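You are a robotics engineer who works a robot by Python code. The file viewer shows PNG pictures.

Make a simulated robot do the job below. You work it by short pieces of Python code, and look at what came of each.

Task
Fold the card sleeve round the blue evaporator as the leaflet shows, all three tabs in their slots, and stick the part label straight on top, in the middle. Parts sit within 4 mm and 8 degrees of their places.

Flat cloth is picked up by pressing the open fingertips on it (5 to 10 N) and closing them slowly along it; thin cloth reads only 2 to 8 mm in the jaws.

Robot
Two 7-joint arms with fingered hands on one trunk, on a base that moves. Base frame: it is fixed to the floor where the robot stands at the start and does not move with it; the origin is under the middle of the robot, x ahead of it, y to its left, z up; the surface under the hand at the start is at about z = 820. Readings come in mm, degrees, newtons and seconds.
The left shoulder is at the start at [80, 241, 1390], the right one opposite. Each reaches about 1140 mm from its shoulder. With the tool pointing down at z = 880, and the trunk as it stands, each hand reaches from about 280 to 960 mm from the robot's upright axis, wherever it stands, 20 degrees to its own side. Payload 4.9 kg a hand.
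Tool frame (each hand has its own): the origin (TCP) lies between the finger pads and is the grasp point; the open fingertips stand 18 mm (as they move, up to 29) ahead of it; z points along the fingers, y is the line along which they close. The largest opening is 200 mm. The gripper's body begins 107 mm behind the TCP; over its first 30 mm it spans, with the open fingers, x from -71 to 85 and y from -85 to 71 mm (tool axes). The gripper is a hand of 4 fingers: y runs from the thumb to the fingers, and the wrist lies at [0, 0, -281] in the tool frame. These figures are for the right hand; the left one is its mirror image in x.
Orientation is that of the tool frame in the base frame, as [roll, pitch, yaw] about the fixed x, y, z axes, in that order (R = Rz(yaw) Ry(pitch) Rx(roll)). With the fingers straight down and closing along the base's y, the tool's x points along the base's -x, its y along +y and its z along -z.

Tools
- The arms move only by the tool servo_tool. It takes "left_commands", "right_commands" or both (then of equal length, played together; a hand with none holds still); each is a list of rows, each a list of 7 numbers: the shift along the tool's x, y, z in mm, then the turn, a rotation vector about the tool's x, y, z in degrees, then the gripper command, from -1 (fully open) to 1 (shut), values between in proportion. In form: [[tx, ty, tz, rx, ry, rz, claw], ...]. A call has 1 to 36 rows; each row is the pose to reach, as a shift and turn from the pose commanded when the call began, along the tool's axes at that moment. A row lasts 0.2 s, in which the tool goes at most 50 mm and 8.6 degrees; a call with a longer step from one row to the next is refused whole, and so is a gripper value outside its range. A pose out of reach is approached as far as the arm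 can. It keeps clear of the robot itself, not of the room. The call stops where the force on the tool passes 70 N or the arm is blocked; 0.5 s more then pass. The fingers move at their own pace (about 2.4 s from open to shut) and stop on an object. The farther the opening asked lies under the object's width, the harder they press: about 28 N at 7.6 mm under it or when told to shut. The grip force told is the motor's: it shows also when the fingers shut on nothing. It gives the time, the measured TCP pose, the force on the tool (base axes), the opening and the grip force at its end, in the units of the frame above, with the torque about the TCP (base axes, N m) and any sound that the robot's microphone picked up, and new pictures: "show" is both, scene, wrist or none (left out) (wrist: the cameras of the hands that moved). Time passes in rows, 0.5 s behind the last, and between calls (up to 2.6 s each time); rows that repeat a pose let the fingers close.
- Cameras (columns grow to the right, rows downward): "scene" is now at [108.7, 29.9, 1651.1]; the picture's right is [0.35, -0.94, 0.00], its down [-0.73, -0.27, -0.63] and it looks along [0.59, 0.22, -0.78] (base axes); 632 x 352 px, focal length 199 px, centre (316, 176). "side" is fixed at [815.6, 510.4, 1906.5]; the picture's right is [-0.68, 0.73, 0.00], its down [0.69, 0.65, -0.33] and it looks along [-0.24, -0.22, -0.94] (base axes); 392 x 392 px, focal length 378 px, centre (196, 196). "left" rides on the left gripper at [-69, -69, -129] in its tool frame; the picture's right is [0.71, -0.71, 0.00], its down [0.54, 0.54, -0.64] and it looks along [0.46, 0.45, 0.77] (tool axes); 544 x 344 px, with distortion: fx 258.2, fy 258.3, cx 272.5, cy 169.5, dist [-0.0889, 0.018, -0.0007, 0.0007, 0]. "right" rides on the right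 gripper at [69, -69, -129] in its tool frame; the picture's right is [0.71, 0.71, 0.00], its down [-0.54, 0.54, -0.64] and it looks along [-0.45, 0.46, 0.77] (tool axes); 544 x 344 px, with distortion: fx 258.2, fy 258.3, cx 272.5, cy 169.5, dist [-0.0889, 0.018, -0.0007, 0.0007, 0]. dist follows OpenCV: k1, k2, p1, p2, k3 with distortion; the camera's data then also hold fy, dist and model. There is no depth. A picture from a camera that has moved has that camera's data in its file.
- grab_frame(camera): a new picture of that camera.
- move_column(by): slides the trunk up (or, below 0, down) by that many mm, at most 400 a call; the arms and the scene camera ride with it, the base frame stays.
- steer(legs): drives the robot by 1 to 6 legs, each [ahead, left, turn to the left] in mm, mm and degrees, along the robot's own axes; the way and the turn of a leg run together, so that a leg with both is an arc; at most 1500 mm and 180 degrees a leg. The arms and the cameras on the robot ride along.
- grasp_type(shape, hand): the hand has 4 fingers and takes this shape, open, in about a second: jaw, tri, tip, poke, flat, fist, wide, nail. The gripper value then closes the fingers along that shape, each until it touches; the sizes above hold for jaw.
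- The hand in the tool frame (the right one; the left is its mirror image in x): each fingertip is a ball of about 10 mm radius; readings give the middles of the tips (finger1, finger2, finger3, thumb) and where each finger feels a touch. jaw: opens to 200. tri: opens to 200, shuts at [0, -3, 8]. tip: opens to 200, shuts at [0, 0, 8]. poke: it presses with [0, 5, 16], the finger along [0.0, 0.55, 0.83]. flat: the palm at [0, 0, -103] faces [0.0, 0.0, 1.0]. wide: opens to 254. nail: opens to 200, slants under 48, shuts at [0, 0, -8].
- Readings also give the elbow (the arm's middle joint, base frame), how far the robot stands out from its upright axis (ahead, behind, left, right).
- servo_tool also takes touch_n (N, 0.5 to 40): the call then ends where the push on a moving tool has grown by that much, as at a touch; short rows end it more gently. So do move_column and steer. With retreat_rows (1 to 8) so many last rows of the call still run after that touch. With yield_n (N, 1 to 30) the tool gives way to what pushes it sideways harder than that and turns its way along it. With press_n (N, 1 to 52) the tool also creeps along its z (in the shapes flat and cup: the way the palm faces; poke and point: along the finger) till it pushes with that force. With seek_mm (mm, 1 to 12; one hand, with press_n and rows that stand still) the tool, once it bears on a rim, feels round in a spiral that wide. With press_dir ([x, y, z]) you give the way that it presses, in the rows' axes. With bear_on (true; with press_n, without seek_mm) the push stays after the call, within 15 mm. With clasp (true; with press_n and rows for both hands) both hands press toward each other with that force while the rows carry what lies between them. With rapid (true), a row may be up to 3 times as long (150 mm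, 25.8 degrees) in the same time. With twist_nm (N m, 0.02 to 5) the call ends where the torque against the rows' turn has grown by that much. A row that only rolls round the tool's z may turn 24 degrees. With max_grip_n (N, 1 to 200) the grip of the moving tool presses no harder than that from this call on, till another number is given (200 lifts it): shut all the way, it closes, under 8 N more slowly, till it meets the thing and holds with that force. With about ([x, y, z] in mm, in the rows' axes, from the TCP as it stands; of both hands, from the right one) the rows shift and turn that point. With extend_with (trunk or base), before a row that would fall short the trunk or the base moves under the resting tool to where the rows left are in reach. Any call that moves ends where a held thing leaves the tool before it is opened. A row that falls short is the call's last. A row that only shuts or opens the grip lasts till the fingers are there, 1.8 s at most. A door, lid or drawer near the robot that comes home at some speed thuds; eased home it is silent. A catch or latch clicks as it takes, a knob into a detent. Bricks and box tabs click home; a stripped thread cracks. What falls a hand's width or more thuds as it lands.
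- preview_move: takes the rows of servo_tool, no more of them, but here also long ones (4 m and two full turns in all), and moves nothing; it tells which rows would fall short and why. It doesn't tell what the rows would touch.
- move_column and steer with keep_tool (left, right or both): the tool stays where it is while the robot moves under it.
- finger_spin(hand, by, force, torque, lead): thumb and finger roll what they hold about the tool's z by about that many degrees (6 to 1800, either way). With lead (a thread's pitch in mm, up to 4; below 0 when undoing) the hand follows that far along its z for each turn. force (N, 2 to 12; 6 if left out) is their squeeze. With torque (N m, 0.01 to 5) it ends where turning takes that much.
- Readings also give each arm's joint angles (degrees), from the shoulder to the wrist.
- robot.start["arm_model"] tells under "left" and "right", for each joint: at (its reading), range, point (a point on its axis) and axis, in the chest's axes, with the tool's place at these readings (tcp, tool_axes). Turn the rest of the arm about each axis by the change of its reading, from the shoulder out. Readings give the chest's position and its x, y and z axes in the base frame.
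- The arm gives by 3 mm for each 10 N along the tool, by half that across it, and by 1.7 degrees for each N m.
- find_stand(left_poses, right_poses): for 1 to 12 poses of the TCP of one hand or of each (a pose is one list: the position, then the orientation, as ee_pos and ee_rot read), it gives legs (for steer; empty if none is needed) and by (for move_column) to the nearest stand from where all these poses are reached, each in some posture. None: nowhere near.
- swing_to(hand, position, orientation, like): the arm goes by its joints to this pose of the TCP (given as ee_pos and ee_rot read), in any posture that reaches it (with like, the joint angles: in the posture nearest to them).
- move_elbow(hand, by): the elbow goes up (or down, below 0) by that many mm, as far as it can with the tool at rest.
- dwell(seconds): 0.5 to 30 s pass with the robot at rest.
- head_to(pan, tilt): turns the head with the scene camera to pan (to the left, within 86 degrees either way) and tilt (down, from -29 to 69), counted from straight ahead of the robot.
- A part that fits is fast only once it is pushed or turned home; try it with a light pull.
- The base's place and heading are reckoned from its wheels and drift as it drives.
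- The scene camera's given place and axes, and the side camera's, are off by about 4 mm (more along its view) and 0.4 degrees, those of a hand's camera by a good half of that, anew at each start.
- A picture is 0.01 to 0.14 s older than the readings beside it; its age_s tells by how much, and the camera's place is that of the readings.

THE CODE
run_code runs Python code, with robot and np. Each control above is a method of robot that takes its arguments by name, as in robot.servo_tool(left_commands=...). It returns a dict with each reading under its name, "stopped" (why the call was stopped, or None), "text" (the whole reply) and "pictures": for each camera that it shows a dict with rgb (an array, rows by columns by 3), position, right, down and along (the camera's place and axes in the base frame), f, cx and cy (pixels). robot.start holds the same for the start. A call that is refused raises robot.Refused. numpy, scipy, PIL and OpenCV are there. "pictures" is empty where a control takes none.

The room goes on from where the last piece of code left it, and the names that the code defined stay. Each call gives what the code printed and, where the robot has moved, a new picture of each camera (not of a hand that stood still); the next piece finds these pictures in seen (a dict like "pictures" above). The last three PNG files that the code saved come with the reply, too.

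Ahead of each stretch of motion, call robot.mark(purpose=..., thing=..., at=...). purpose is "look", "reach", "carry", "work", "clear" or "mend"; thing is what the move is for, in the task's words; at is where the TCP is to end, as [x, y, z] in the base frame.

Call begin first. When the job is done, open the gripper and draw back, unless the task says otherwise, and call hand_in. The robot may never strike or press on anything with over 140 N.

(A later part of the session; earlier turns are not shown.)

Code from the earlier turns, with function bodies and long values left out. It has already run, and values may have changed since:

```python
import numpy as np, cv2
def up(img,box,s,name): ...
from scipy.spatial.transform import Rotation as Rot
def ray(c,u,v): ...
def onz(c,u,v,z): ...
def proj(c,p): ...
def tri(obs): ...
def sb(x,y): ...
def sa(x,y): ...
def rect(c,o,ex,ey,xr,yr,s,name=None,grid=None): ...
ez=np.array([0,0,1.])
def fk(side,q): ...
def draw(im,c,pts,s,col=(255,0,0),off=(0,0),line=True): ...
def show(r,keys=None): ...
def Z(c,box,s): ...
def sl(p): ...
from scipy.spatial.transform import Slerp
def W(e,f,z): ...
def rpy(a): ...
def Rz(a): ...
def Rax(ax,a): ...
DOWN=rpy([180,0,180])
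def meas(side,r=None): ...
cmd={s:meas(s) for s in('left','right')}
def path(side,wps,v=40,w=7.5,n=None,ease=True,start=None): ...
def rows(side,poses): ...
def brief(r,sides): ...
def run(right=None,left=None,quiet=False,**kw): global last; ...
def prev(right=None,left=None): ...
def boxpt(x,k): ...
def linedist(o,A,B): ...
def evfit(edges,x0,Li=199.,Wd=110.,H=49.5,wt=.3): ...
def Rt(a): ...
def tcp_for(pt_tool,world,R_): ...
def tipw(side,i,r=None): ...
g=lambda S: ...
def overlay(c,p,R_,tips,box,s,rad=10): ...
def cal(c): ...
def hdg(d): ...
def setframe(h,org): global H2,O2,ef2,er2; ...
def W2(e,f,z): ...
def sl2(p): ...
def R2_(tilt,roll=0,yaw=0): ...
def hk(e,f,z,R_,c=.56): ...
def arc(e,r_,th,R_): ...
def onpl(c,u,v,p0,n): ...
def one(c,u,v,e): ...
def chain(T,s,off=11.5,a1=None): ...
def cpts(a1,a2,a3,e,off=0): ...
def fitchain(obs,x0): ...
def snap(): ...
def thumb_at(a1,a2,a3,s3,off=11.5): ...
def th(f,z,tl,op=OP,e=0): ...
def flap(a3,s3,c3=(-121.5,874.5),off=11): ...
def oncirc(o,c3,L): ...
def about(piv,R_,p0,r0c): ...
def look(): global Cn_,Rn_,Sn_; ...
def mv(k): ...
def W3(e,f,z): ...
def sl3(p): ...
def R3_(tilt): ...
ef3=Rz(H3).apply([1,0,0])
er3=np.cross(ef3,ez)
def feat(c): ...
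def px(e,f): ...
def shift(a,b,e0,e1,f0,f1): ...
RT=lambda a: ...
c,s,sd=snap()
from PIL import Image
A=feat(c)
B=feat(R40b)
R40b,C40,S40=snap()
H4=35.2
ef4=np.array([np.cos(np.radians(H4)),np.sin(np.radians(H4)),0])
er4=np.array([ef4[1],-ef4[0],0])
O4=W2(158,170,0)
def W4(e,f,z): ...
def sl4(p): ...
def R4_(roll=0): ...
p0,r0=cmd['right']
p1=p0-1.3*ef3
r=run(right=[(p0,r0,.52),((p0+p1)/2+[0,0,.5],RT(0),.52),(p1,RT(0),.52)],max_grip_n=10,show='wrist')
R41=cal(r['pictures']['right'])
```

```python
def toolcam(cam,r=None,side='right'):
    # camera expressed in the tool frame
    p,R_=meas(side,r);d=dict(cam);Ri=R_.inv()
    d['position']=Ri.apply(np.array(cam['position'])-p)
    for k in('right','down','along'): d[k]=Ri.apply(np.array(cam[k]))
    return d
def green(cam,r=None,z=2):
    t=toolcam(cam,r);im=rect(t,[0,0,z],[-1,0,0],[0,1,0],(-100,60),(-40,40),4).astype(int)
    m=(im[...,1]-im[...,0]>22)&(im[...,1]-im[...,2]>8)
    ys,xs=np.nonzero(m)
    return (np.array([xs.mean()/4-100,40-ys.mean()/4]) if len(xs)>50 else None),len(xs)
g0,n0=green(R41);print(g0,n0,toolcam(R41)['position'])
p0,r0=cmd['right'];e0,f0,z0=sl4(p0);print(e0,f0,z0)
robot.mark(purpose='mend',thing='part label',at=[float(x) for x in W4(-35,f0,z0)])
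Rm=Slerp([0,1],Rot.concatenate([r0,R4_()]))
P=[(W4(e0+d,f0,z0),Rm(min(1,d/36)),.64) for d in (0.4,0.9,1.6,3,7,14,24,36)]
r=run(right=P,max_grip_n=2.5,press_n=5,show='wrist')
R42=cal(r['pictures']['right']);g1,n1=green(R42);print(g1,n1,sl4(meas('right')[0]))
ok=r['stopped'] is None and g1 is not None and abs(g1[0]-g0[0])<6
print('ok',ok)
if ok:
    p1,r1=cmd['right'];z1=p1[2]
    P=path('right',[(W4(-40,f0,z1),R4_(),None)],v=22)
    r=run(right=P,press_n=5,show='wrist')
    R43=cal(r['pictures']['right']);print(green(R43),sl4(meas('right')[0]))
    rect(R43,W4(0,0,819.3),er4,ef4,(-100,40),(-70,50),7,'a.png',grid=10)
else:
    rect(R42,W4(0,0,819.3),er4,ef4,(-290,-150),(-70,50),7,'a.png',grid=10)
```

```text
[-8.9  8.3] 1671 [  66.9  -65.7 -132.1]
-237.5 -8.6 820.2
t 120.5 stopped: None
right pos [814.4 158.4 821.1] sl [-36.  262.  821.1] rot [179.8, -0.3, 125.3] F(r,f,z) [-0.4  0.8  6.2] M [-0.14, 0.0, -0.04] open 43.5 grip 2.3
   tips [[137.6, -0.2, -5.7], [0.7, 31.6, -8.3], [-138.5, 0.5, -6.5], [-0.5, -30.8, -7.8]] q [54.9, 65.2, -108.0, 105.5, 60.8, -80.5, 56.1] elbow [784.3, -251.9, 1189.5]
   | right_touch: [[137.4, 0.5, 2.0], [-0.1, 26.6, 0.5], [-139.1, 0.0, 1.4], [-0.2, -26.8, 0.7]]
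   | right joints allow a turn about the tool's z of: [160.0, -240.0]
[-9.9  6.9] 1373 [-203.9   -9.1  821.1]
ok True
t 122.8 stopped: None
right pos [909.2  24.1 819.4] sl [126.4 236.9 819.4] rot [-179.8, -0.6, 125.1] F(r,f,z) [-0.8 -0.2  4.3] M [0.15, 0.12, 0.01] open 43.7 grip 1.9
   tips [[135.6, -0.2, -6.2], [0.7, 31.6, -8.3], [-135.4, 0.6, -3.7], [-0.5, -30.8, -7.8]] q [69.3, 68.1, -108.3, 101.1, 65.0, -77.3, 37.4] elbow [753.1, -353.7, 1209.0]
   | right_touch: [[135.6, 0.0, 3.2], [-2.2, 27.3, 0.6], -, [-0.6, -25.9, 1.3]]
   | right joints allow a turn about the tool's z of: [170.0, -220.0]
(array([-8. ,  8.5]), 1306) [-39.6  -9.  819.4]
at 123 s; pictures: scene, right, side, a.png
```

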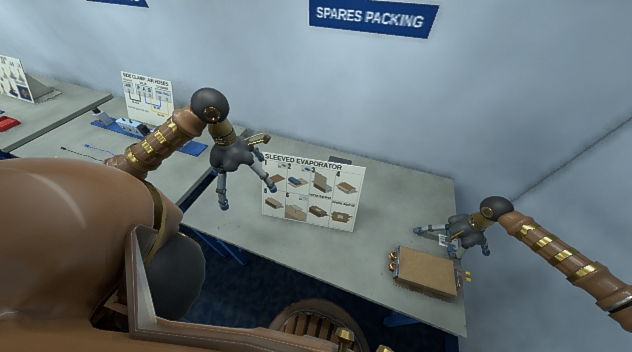

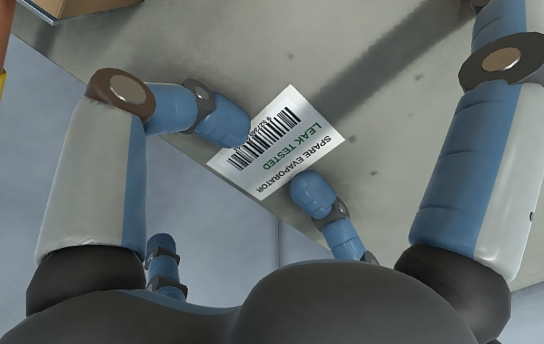

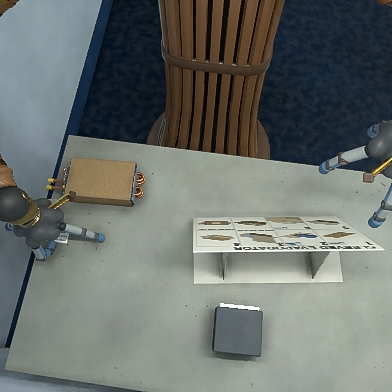

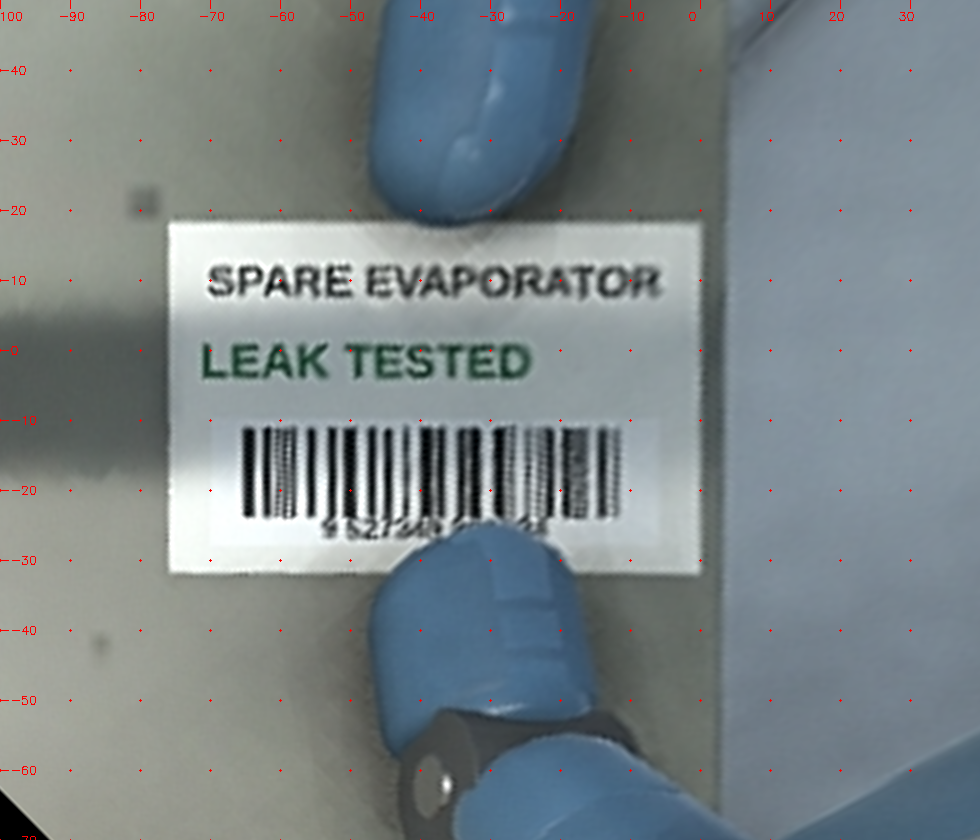

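```python
p1,r1=cmd['right'];e1,f1,z1=sl4(p1);print(e1,f1,z1)
robot.mark(purpose='mend',thing='part label',at=[float(x) for x in W4(e1+34.5,f1,z1)])
P=[(W4(e1+d,f1,z1),r1,.64) for d in (6,17,27,33,34.5)]+[(W4(e1+34.5,f1,z1),r1,.52)]
r=run(right=P,press_n=4,show='wrist')
R44=cal(r['pictures']['right']);print(sl4(meas('right')[0]))
rect(R44,W4(0,0,819.3),er4,ef4,(-70,60),(-70,50),8,'a.png',grid=10)
def tcam(cam):
    d=dict(cam);rt=np.array([.7071,.7071,0]);al=np.array([-.4545,.4545,.766]);dn=np.cross(al,rt)
    t=toolcam(cam)
    d['right']=rt;d['along']=al/np.linalg.norm(al);d['down']=dn/np.linalg.norm(dn);d['position']=np.array([69,-69,-129.])+3*d['down']
    return d
t=toolcam(R44);print([t[k].round(4).tolist() for k in('position','right','down','along')]);t=tcam(R44);print([t[k].round(4).tolist() for k in('position','right','down','along')])
rect(tcam(R44),[0,0,1.6],[-1,0,0],[0,1,0],(-60,60),(-50,50),8,'b.png',grid=10);
```

```text
-39.6 -9.0 819.4
t 124.9 stopped: None
right pos [930.5  -4.7 821.6] sl [161.9 232.2 821.6] rot [-179.9, -0.5, 125.1] F(r,f,z) [-0.7 -0.   3.5] M [0.11, -0.01, 0.0] open 47.2 grip 0.1
   tips [[137.8, -0.5, -5.7], [1.7, 32.5, -8.4], [-135.4, 0.6, -3.7], [0.3, -31.3, -7.9]] q [71.5, 68.6, -108.0, 99.4, 65.8, -76.7, 33.3] elbow [748.8, -363.9, 1212.0]
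   | right_touch: [[136.8, -0.4, 2.5], [-3.3, 27.3, 0.8], -, -]
   | right joints allow a turn about the tool's z of: [180.0, -210.0]
[ -3.7  -8.2 821.6]
[[68.7094, -67.1701, -130.1969], [0.706, 0.7081, -0.0001], [-0.543, 0.5414, -0.6419], [-0.4545, 0.4532, 0.7668]]
[[67.375, -67.375, -130.9284], [0.7071, 0.7071, 0.0], [-0.5417, 0.5417, -0.6428], [-0.4545, 0.4545, 0.766]]
at 125 s; pictures: scene, right, side, a.png, b.png
```

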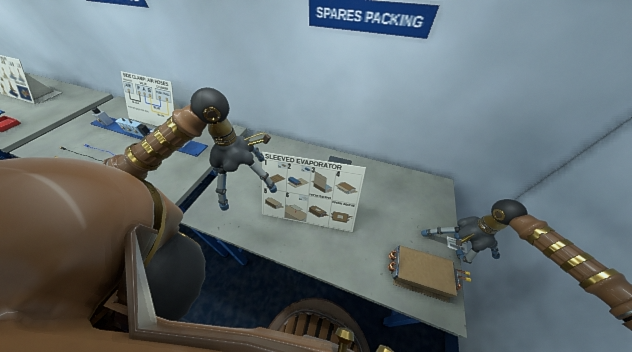

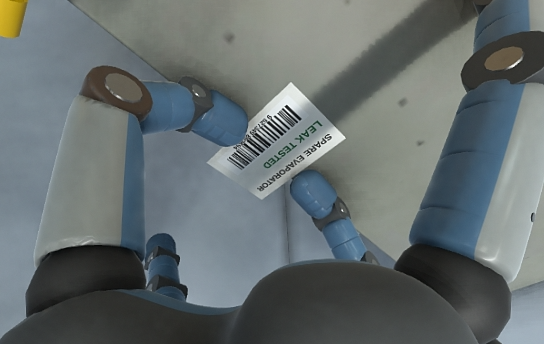

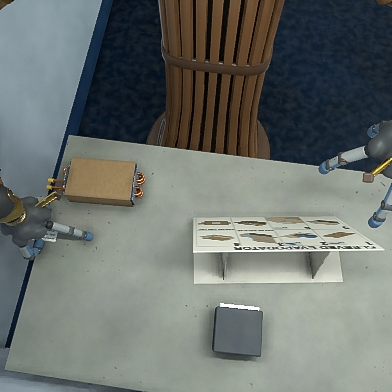

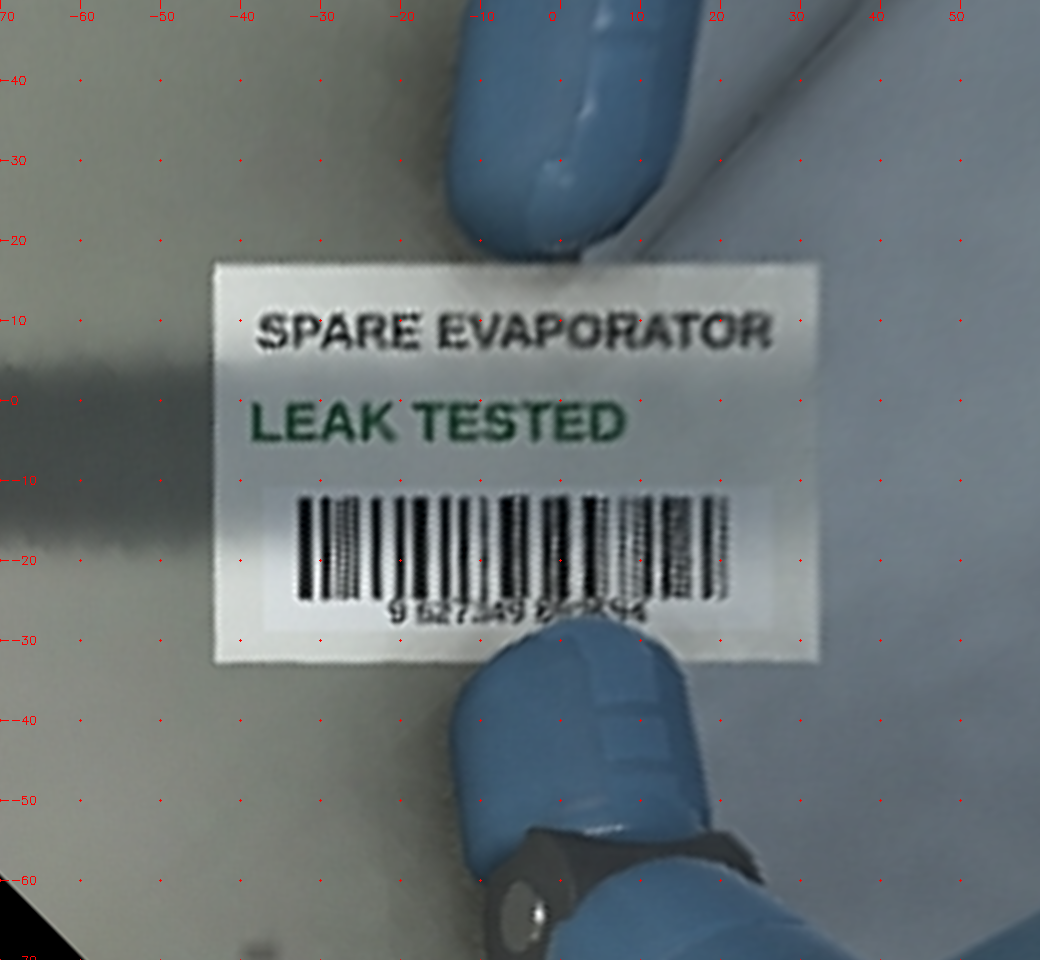

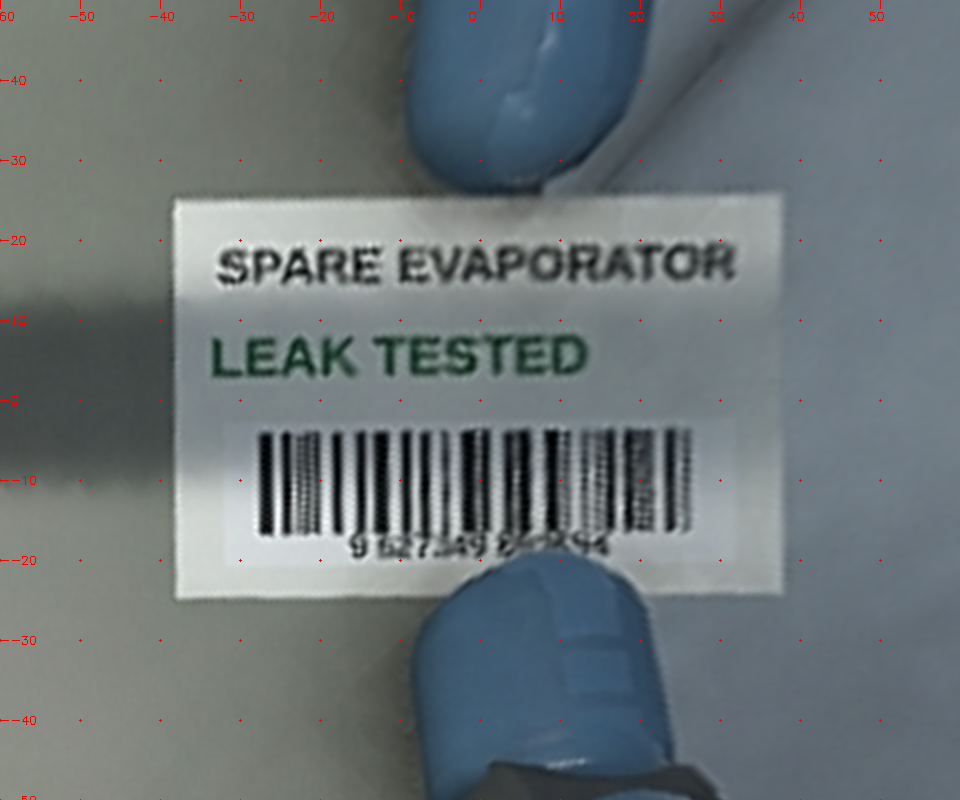

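```python
g=robot.grab_frame(camera='right');print(g['text'][:1500])
R45=cal(g['pictures']['right']);T45=tcam(R45)
from scipy.optimize import least_squares
from scipy.ndimage import map_coordinates
S_=4
def labpose(x):
    # x: centre (e,f,z in tool: e=-x_tool), turn about z, tilt about f, tilt about e (deg)
    R_=Rot.from_rotvec(np.radians([x[5],x[4],x[3]]))
    return np.array([-x[0],x[1],x[2]]),R_.apply([-1,0,0]),R_.apply([0,1,0])
def labim(T,x,m=4):
    o,ex,ey=labpose(x);return rect(T,o,ex,ey,(-38-m,38+m),(-25-m,25+m),S_)
def hpf(im):
    g=np.log(cv2.cvtColor(im,cv2.COLOR_RGB2GRAY).astype(np.float32)+15);return g
def labfit(T,x0,free=(0,1,2,3,4,5),sig=(6,3,1.5)):
    x=np.array(x0,float);free=list(free)
    gi=np.log(cv2.cvtColor(T['rgb'],cv2.COLOR_RGB2GRAY).astype(np.float32)+15)
    xs=np.arange(-42,42,1/S_);ys=np.arange(29,-29,-1/S_);X,Y=np.meshgrid(xs,ys)
    for s in sig:
        im=labim(T,x).astype(int);blue=((im[...,2]-im[...,0]>28)).astype(np.uint8)
        M=(cv2.dilate(blue|TB,np.ones((15,15),np.uint8))==0)&(abs(X)<36)&(abs(Y)<23)
        f=lambda g:cv2.GaussianBlur(g,(0,0),s)-cv2.GaussianBlur(g,(0,0),s*2.5)
        t=f(TG)[M];t/=t.std()
        def res(y):
            xx=x.copy();xx[free]=y;o,ex,ey=labpose(xx);uv=proj(T,o+X.reshape(-1,1)*ex+Y.reshape(-1,1)*ey)
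            g=map_coordinates(gi,[uv[:,1],uv[:,0]],order=1,mode='nearest').reshape(X.shape).astype(np.float32)
            v=f(g)[M];return v/v.std()-t
        s_=least_squares(res,x[free],diff_step=None,jac=lambda y:np.array([(res(y+d)-res(y-d))/.2 for d in np.eye(len(y))*.1]).T,loss='soft_l1',f_scale=.5,max_nfev=25)
        x[free]=s_.x
    return x.round(2),round(float(np.sqrt(np.mean(s_.fun**2))),2)
X45=[-0.1,0.6,1.6,-0.5,0,0]
im=labim(T45,X45);Image.fromarray(cv2.resize(im,None,fx=3,fy=3,interpolation=cv2.INTER_CUBIC)).save('a.png')
TG=hpf(im);TB=(im[...,2].astype(int)-im[...,0]>28).astype(np.uint8)
for nm,cc in (('44',R44),('43',R43),('42',R42),('41',R41),('40b',R40b),('c',c)):
    print(nm,labfit(tcam(cc),X45),labfit(tcam(cc),X45,free=(0,1,2,3)))
```

```text
taken
44 (array([-0.1,  0.6,  1.6, -0.5,  0. , -0. ]), 0.11) (array([-0.1,  0.6,  1.6, -0.5,  0. ,  0. ]), 0.11)
43 (array([ 0.8,  1. ,  1.3, -0.3,  0.1, -0.1]), 0.21) (array([ 0.8,  1. ,  1.3, -0.3,  0. ,  0. ]), 0.21)
42 (array([ 0.9,  0.9,  1.4, -0.1,  0. , -0.1]), 0.22) (array([ 0.9,  0.9,  1.4, -0.1,  0. ,  0. ]), 0.22)
41 (array([ 0.8,  0.7,  0.8, -0.1,  0. ,  0.3]), 0.22) (array([ 0.8,  0.7,  0.9, -0.1,  0. ,  0. ]), 0.23)
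40b (array([ 0.4, -0.5,  4.7, -0.1,  0.6,  0.1]), 0.26) (array([ 0.7, -0.2,  5.3, -0.1,  0. ,  0. ]), 0.27)
c (array([ 0.4,  0.7,  1.6, -0.1,  0.4,  0.2]), 0.2) (array([ 0.6,  0.9,  1.9, -0.1,  0. ,  0. ]), 0.21)
at 125 s; pictures: a.png
```

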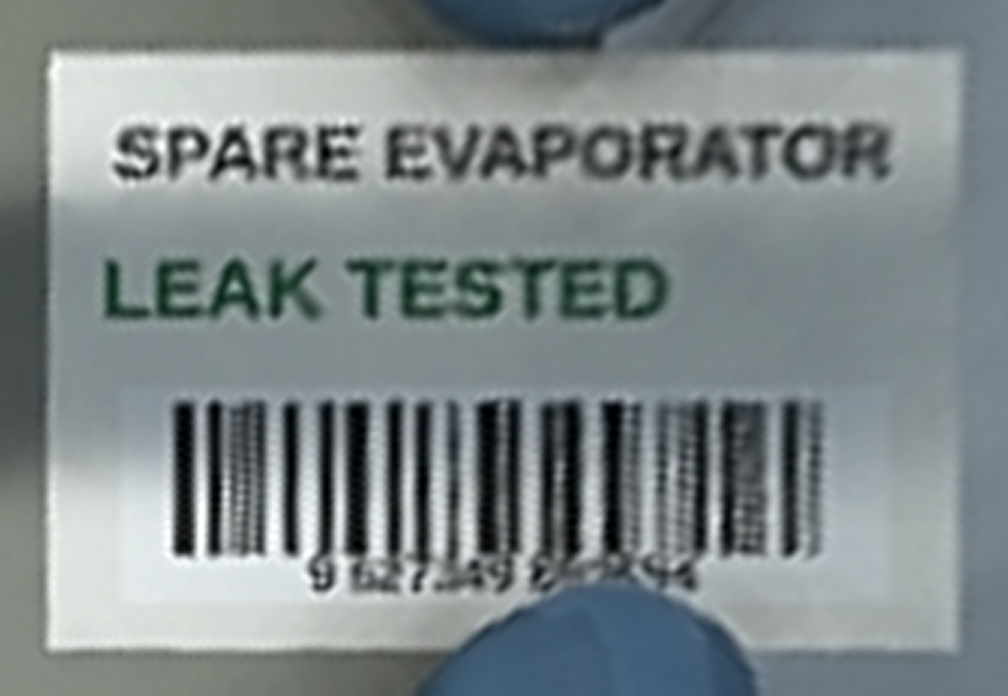

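```python
p1,r1=cmd['right']
tg=p1+16*er4-1.25*ez
robot.mark(purpose='mend',thing='part label',at=[float(x) for x in tg])
RR=lambda a:Rax(ef4,a)*r1
P=[(p1+1.2*ez,RR(.5),.51),(p1+2.2*ez,RR(1.5),.51),(p1+2.2*ez+2*er4,RR(2.5),.51),(p1+2.2*ez+9*er4,RR(3),.51),(p1+1.8*ez+15.5*er4,RR(3),.51),(tg,RR(3),.51)]
r=run(right=P,max_grip_n=10,show='wrist')
R46=cal(r['pictures']['right']);T46=tcam(R46);print(sl4(meas('right')[0]))
best=min((labfit(T46,[-16,0.6,z0,-0.5,t,0]) for z0,t in((0,3),(0,-3),(1.5,0))),key=lambda a:a[1]);print(best)
o,ex,ey=labpose(best[0]);print(o,ex,ey,'z at grip line',(o+ex*(-best[0][0]))[2])
rect(T46,o,ex,ey,(-50,60),(-50,50),8,'a.png',grid=10);
```

```text
t 126.7 stopped: None
right pos [939.3 -19.1 818.1] sl [178.4 228.5 818.1] rot [-179.7, -3.1, 125.3] F(r,f,z) [-0.4  0.7  0.8] M [-0.02, 0.01, -0.02] open 50.1 grip 0.1
   tips [[144.0, 0.0, -11.5], [-0.1, 35.3, -7.4], [-143.9, -0.1, -11.8], [-0.7, -34.0, -7.4]] q [73.3, 68.1, -107.1, 97.2, 68.4, -75.7, 28.5] elbow [741.4, -372.0, 1209.3]
   | right joints allow a turn about the tool's z of: [180.0, -200.0]
[ 13.1  -9.3 818.1]
(array([-16.8,   1.1,   0. ,  -0.3,  -2.6,  -0.2]), 0.24)
[16.8  1.1  0. ] [-1.  0. -0.] [ 0.  1. -0.] z at grip line -0.7226894482577304
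at 127 s; pictures: scene, right, side, a.png
```

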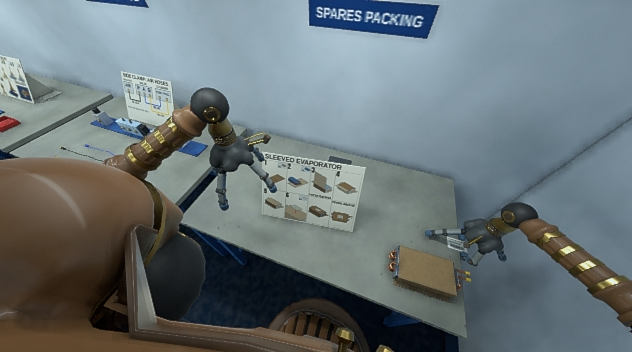

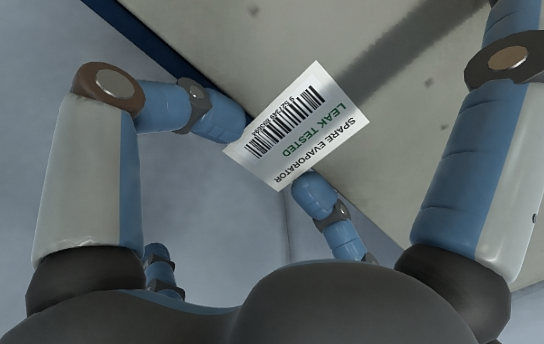

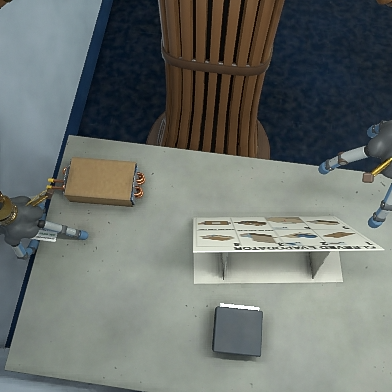

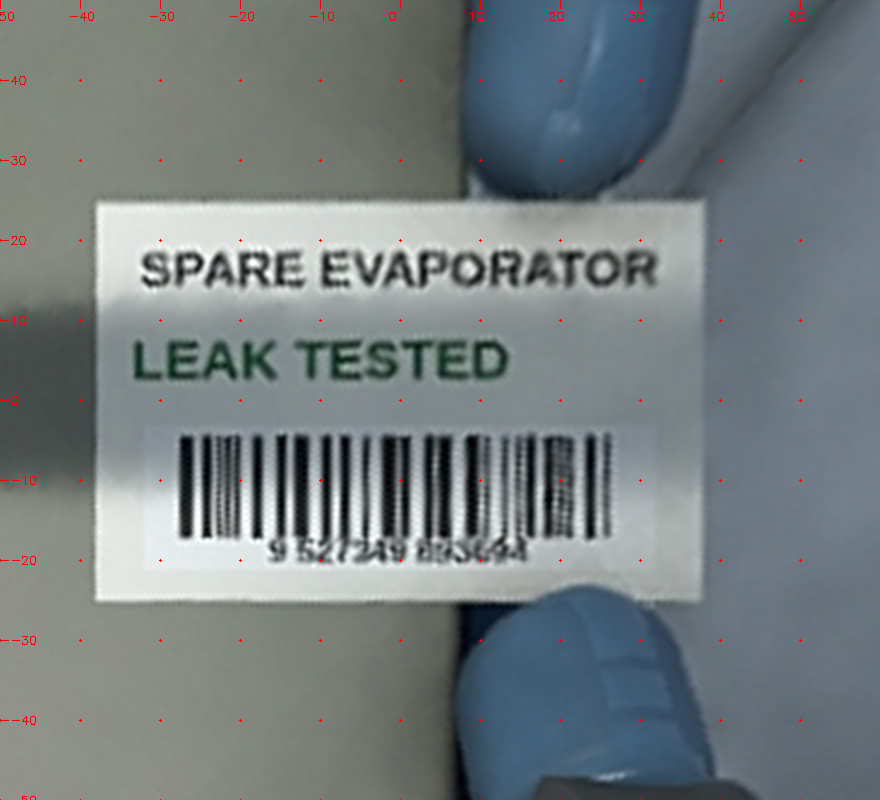

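```python
p1,r1=cmd['right']
robot.mark(purpose='mend',thing='part label',at=[float(x) for x in p1])
r=run(right=[(p1,r1,.68)],max_grip_n=4,show='wrist')
R47=cal(r['pictures']['right']);T47=tcam(R47)
x46=best[0]
best=min((labfit(T47,x46+np.array([0,0,dz,0,t,0])) for dz,t in((0,0),(0,3),(-1,-4))),key=lambda a:a[1]);print(best)
o,ex,ey=labpose(best[0]);print('z at grip line',(o+ex*(-best[0][0]))[2])
rect(T47,o,ex,ey,(-50,60),(-50,50),8,'a.png',grid=10);
```

```text
t 127.6 stopped: None
right pos [939.6 -19.  818.3] sl [178.5 228.8 818.3] rot [-179.7, -3.1, 125.3] F(r,f,z) [-0.2  0.8  1.2] M [0.0, 0.05, -0.03] open 41.4 grip 3.9
   tips [[139.9, -0.1, -6.9], [-0.8, 29.1, -8.0], [-140.8, -0.4, -9.0], [0.0, -31.7, -7.4]] q [73.3, 68.1, -107.1, 97.2, 68.4, -75.7, 28.5] elbow [741.4, -372.0, 1209.3]
   | left_mean force: [-0.17, 0.05, -0.06]
   | right_mean force: [-0.09, 0.13, 0.24]
   | right_touch: [-, [-1.9, 23.4, -0.5], -, [0.0, -26.4, 0.0]]
   | right joints allow a turn about the tool's z of: [180.0, -200.0]
(array([-17. ,  -1.1,  -1.3,   0.7,   5.9,  -0.4]), 0.26)
z at grip line 0.47106861324479365
at 128 s; pictures: scene, right, side, a.png
```

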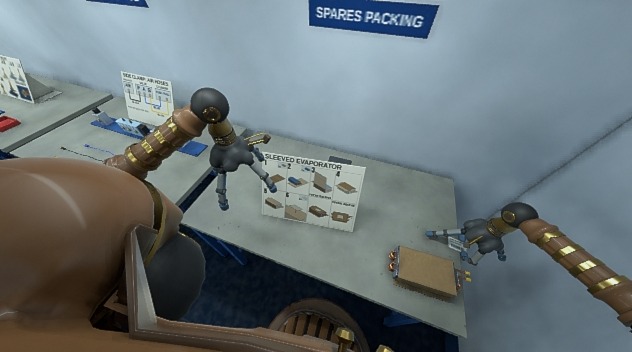

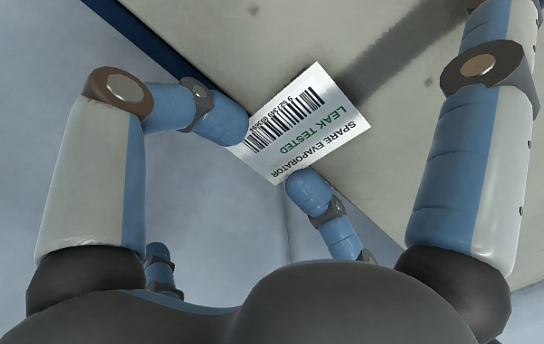

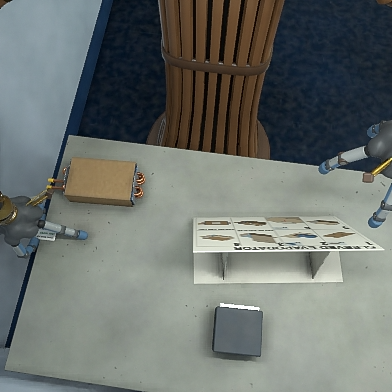

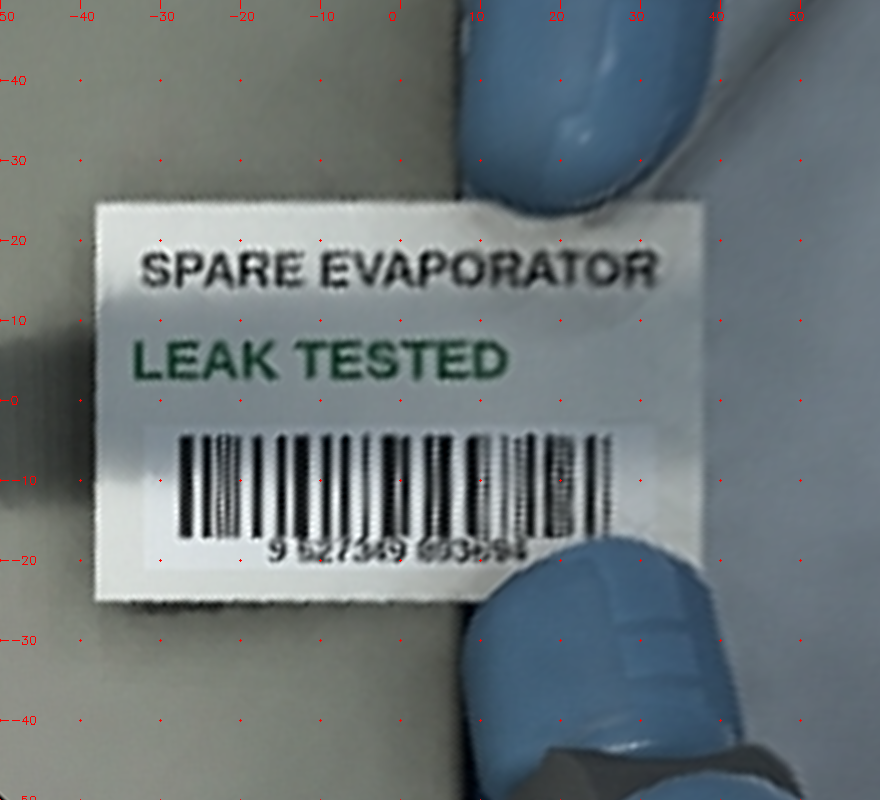

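```python
R48=cal(robot.grab_frame(camera='right')['pictures']['right']);T48=tcam(R48)
x47=best[0]
best=labfit(T48,x47);print(best)
o,ex,ey=labpose(best[0]);print('z at grip line',(o+ex*(-best[0][0]))[2])
up(R48['rgb'],(180,40,390,230),5,'a.png')
up(R47['rgb'],(180,40,390,230),5,'b.png')
```

```text
(array([-17. ,  -1.1,  -1.3,   0.7,   5.9,  -0.4]), 0.26)
z at grip line 0.4681081844493098
at 128 s; pictures: a.png, b.png
```

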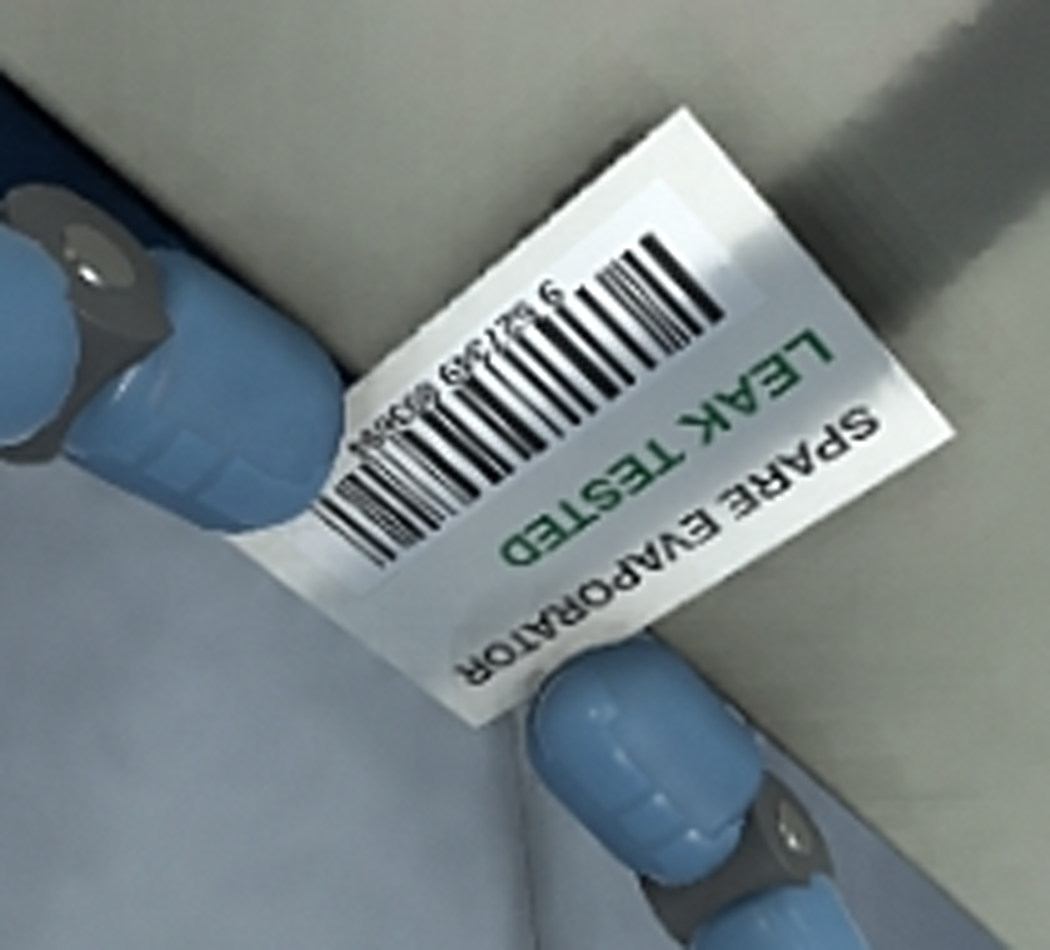

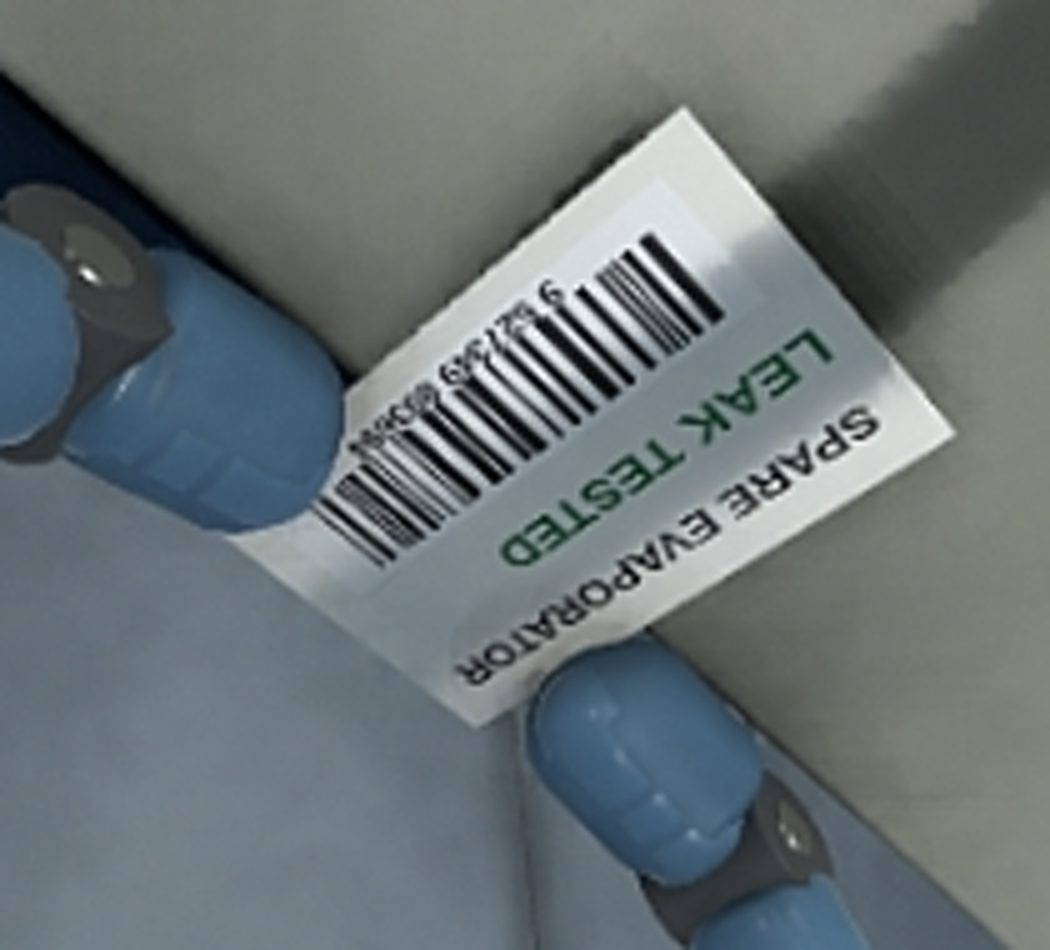

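```python
x48=best[0]
p1,r1=cmd['right']
tgt=W2(1-x48[0],2.5-x48[1],886)
robot.mark(purpose='carry',thing='part label',at=[float(x) for x in tgt])
Rend=R2_(0,yaw=0.7)
Rm=Slerp([0,1],Rot.concatenate([r1,Rend]))
P=[(p1+dz*ez+de*er4,Rm(a),.68) for de,dz,a in ((0,1.5,0),(-.5,4.5,.05),(-3,8,.12),(-13,11,.2),(-30,13,.3),(-48,15,.4),(-58,17,.45))]
r=run(right=P,show='wrist')
R49=cal(r['pictures']['right']);T49=tcam(R49)
best=min((labfit(T49,x48+np.array([0,0,dz,0,t,0])) for dz,t in((0,0),(1.7,-6))),key=lambda a:a[1]);x49=best[0];print(best)
o,ex,ey=labpose(x49);zg=(o+ex*(-x49[0]))[2];print('z at grip line',zg)
ok=r['stopped'] is None and best[1]<.4 and abs(zg-.47)<.8 and abs(x49[4])<10 and r['right_opening']>38
print('ok',ok)
if ok:
    tgt=W2(1-x49[0],2.5-x49[1],886)
    P=path('right',[(W2(70,150,865),Rm(.7),None),(W2(30,115,897),Rend,None),(W2(19,50,898),Rend,None),(tgt,Rend,None)],v=24)
    r=run(right=P,show='wrist')
    R50=cal(r['pictures']['right']);T50=tcam(R50);best=labfit(T50,x49);x50=best[0];print(best)
    o,ex,ey=labpose(x50);print('z at grip line',(o+ex*(-x50[0]))[2],sl2(meas('right')[0]))
    rect(R50,W2(0,0,877.5),er2,ef2,(-130,130),(-90,90),5,'a.png',grid=10)
else:
    up(R49['rgb'],(150,20,420,260),4,'a.png')
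```

```text
t 129.5 stopped: None
right pos [905.3  29.9 834.8] sl [119.5 238.1 834.8] rot [-179.8, -1.5, 126.6] F(r,f,z) [-0.4  0.3  0. ] M [0.02, -0.01, -0.01] open 39.4 grip 4.3
   tips [[130.1, 0.3, -0.5], [0.3, 26.3, -8.0], [-126.5, -0.2, 1.2], [-0.4, -30.6, -7.6]] q [69.5, 68.1, -106.9, 102.5, 65.8, -78.7, 36.2] elbow [753.5, -349.9, 1210.8]
   | right_touch: [-, [-0.2, 23.1, 1.1], -, [-0.2, -26.7, 1.0]]
   | right joints allow a turn about the tool's z of: [170.0, -210.0]
(array([-17. ,  -1.4,   1.2,   0.6,   0.4,   0.2]), 0.25)
z at grip line 1.30007250102609
ok False
at 129 s; pictures: scene, right, side, a.png
```

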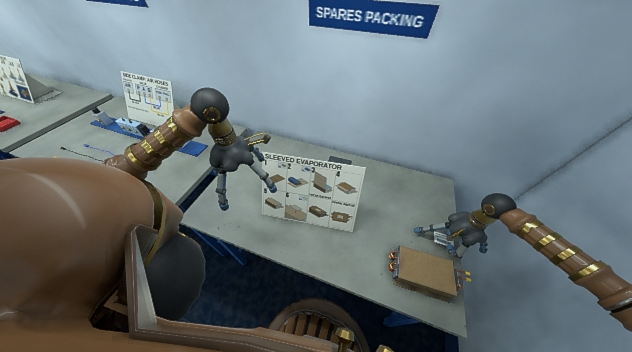

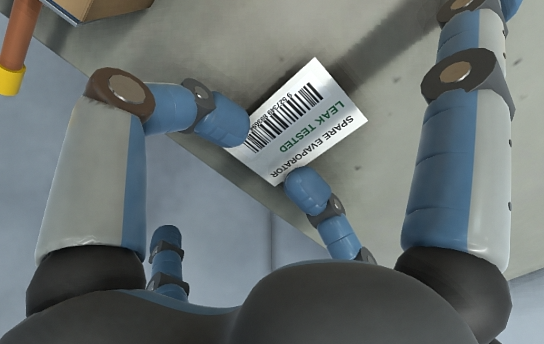

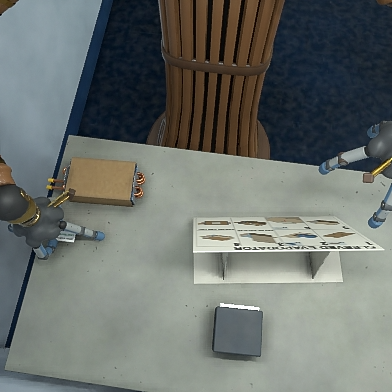

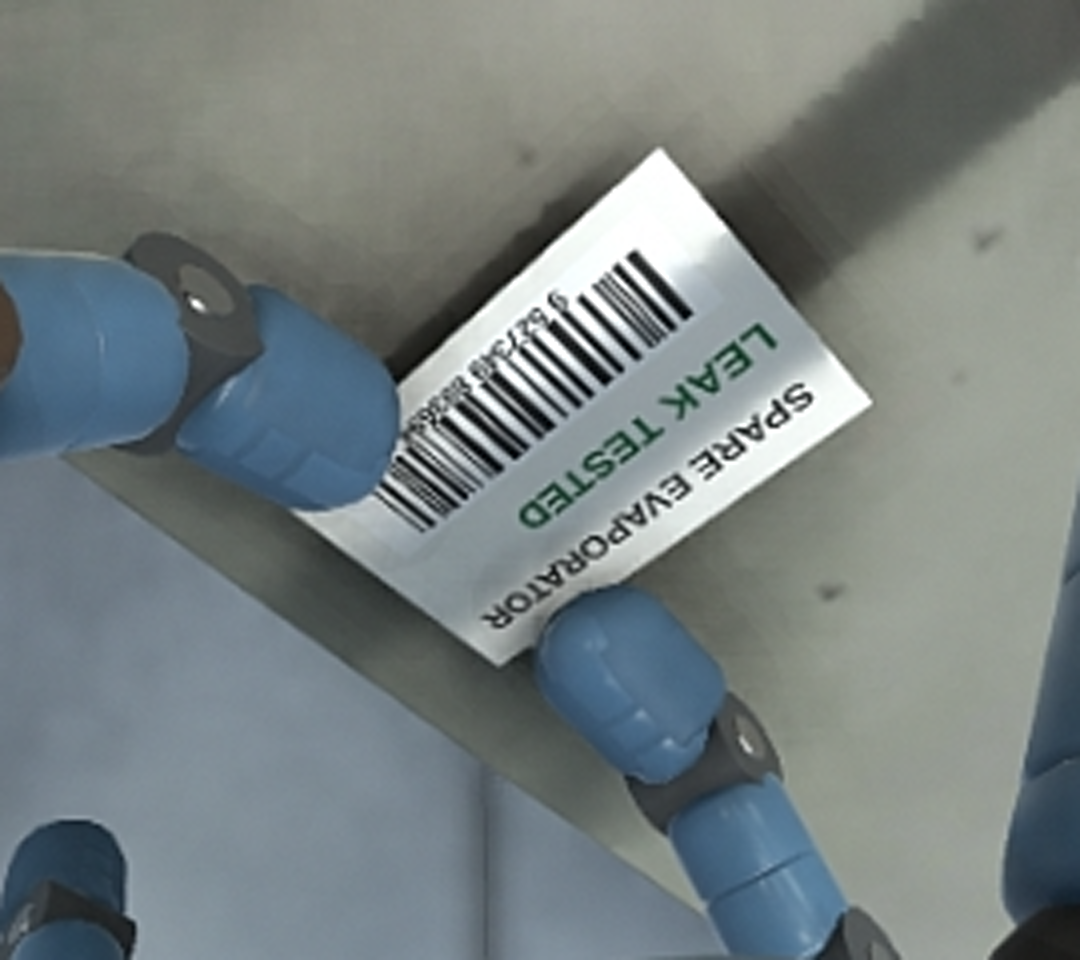

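```python
R49b,C49,S49=snap()
print(labfit(tcam(R49b),x49))
up(R49b['rgb'],(0,0,170,120),7,'a.png')
up(S49['rgb'],(35,145,160,215),10,'b.png')
up(C49['rgb'],(378,235,480,305),12,'c.png')
```

```text
(array([-17. ,  -1.4,   1.2,   0.6,   0.4,   0.1]), 0.25)
at 129 s; pictures: a.png, b.png, c.png
```

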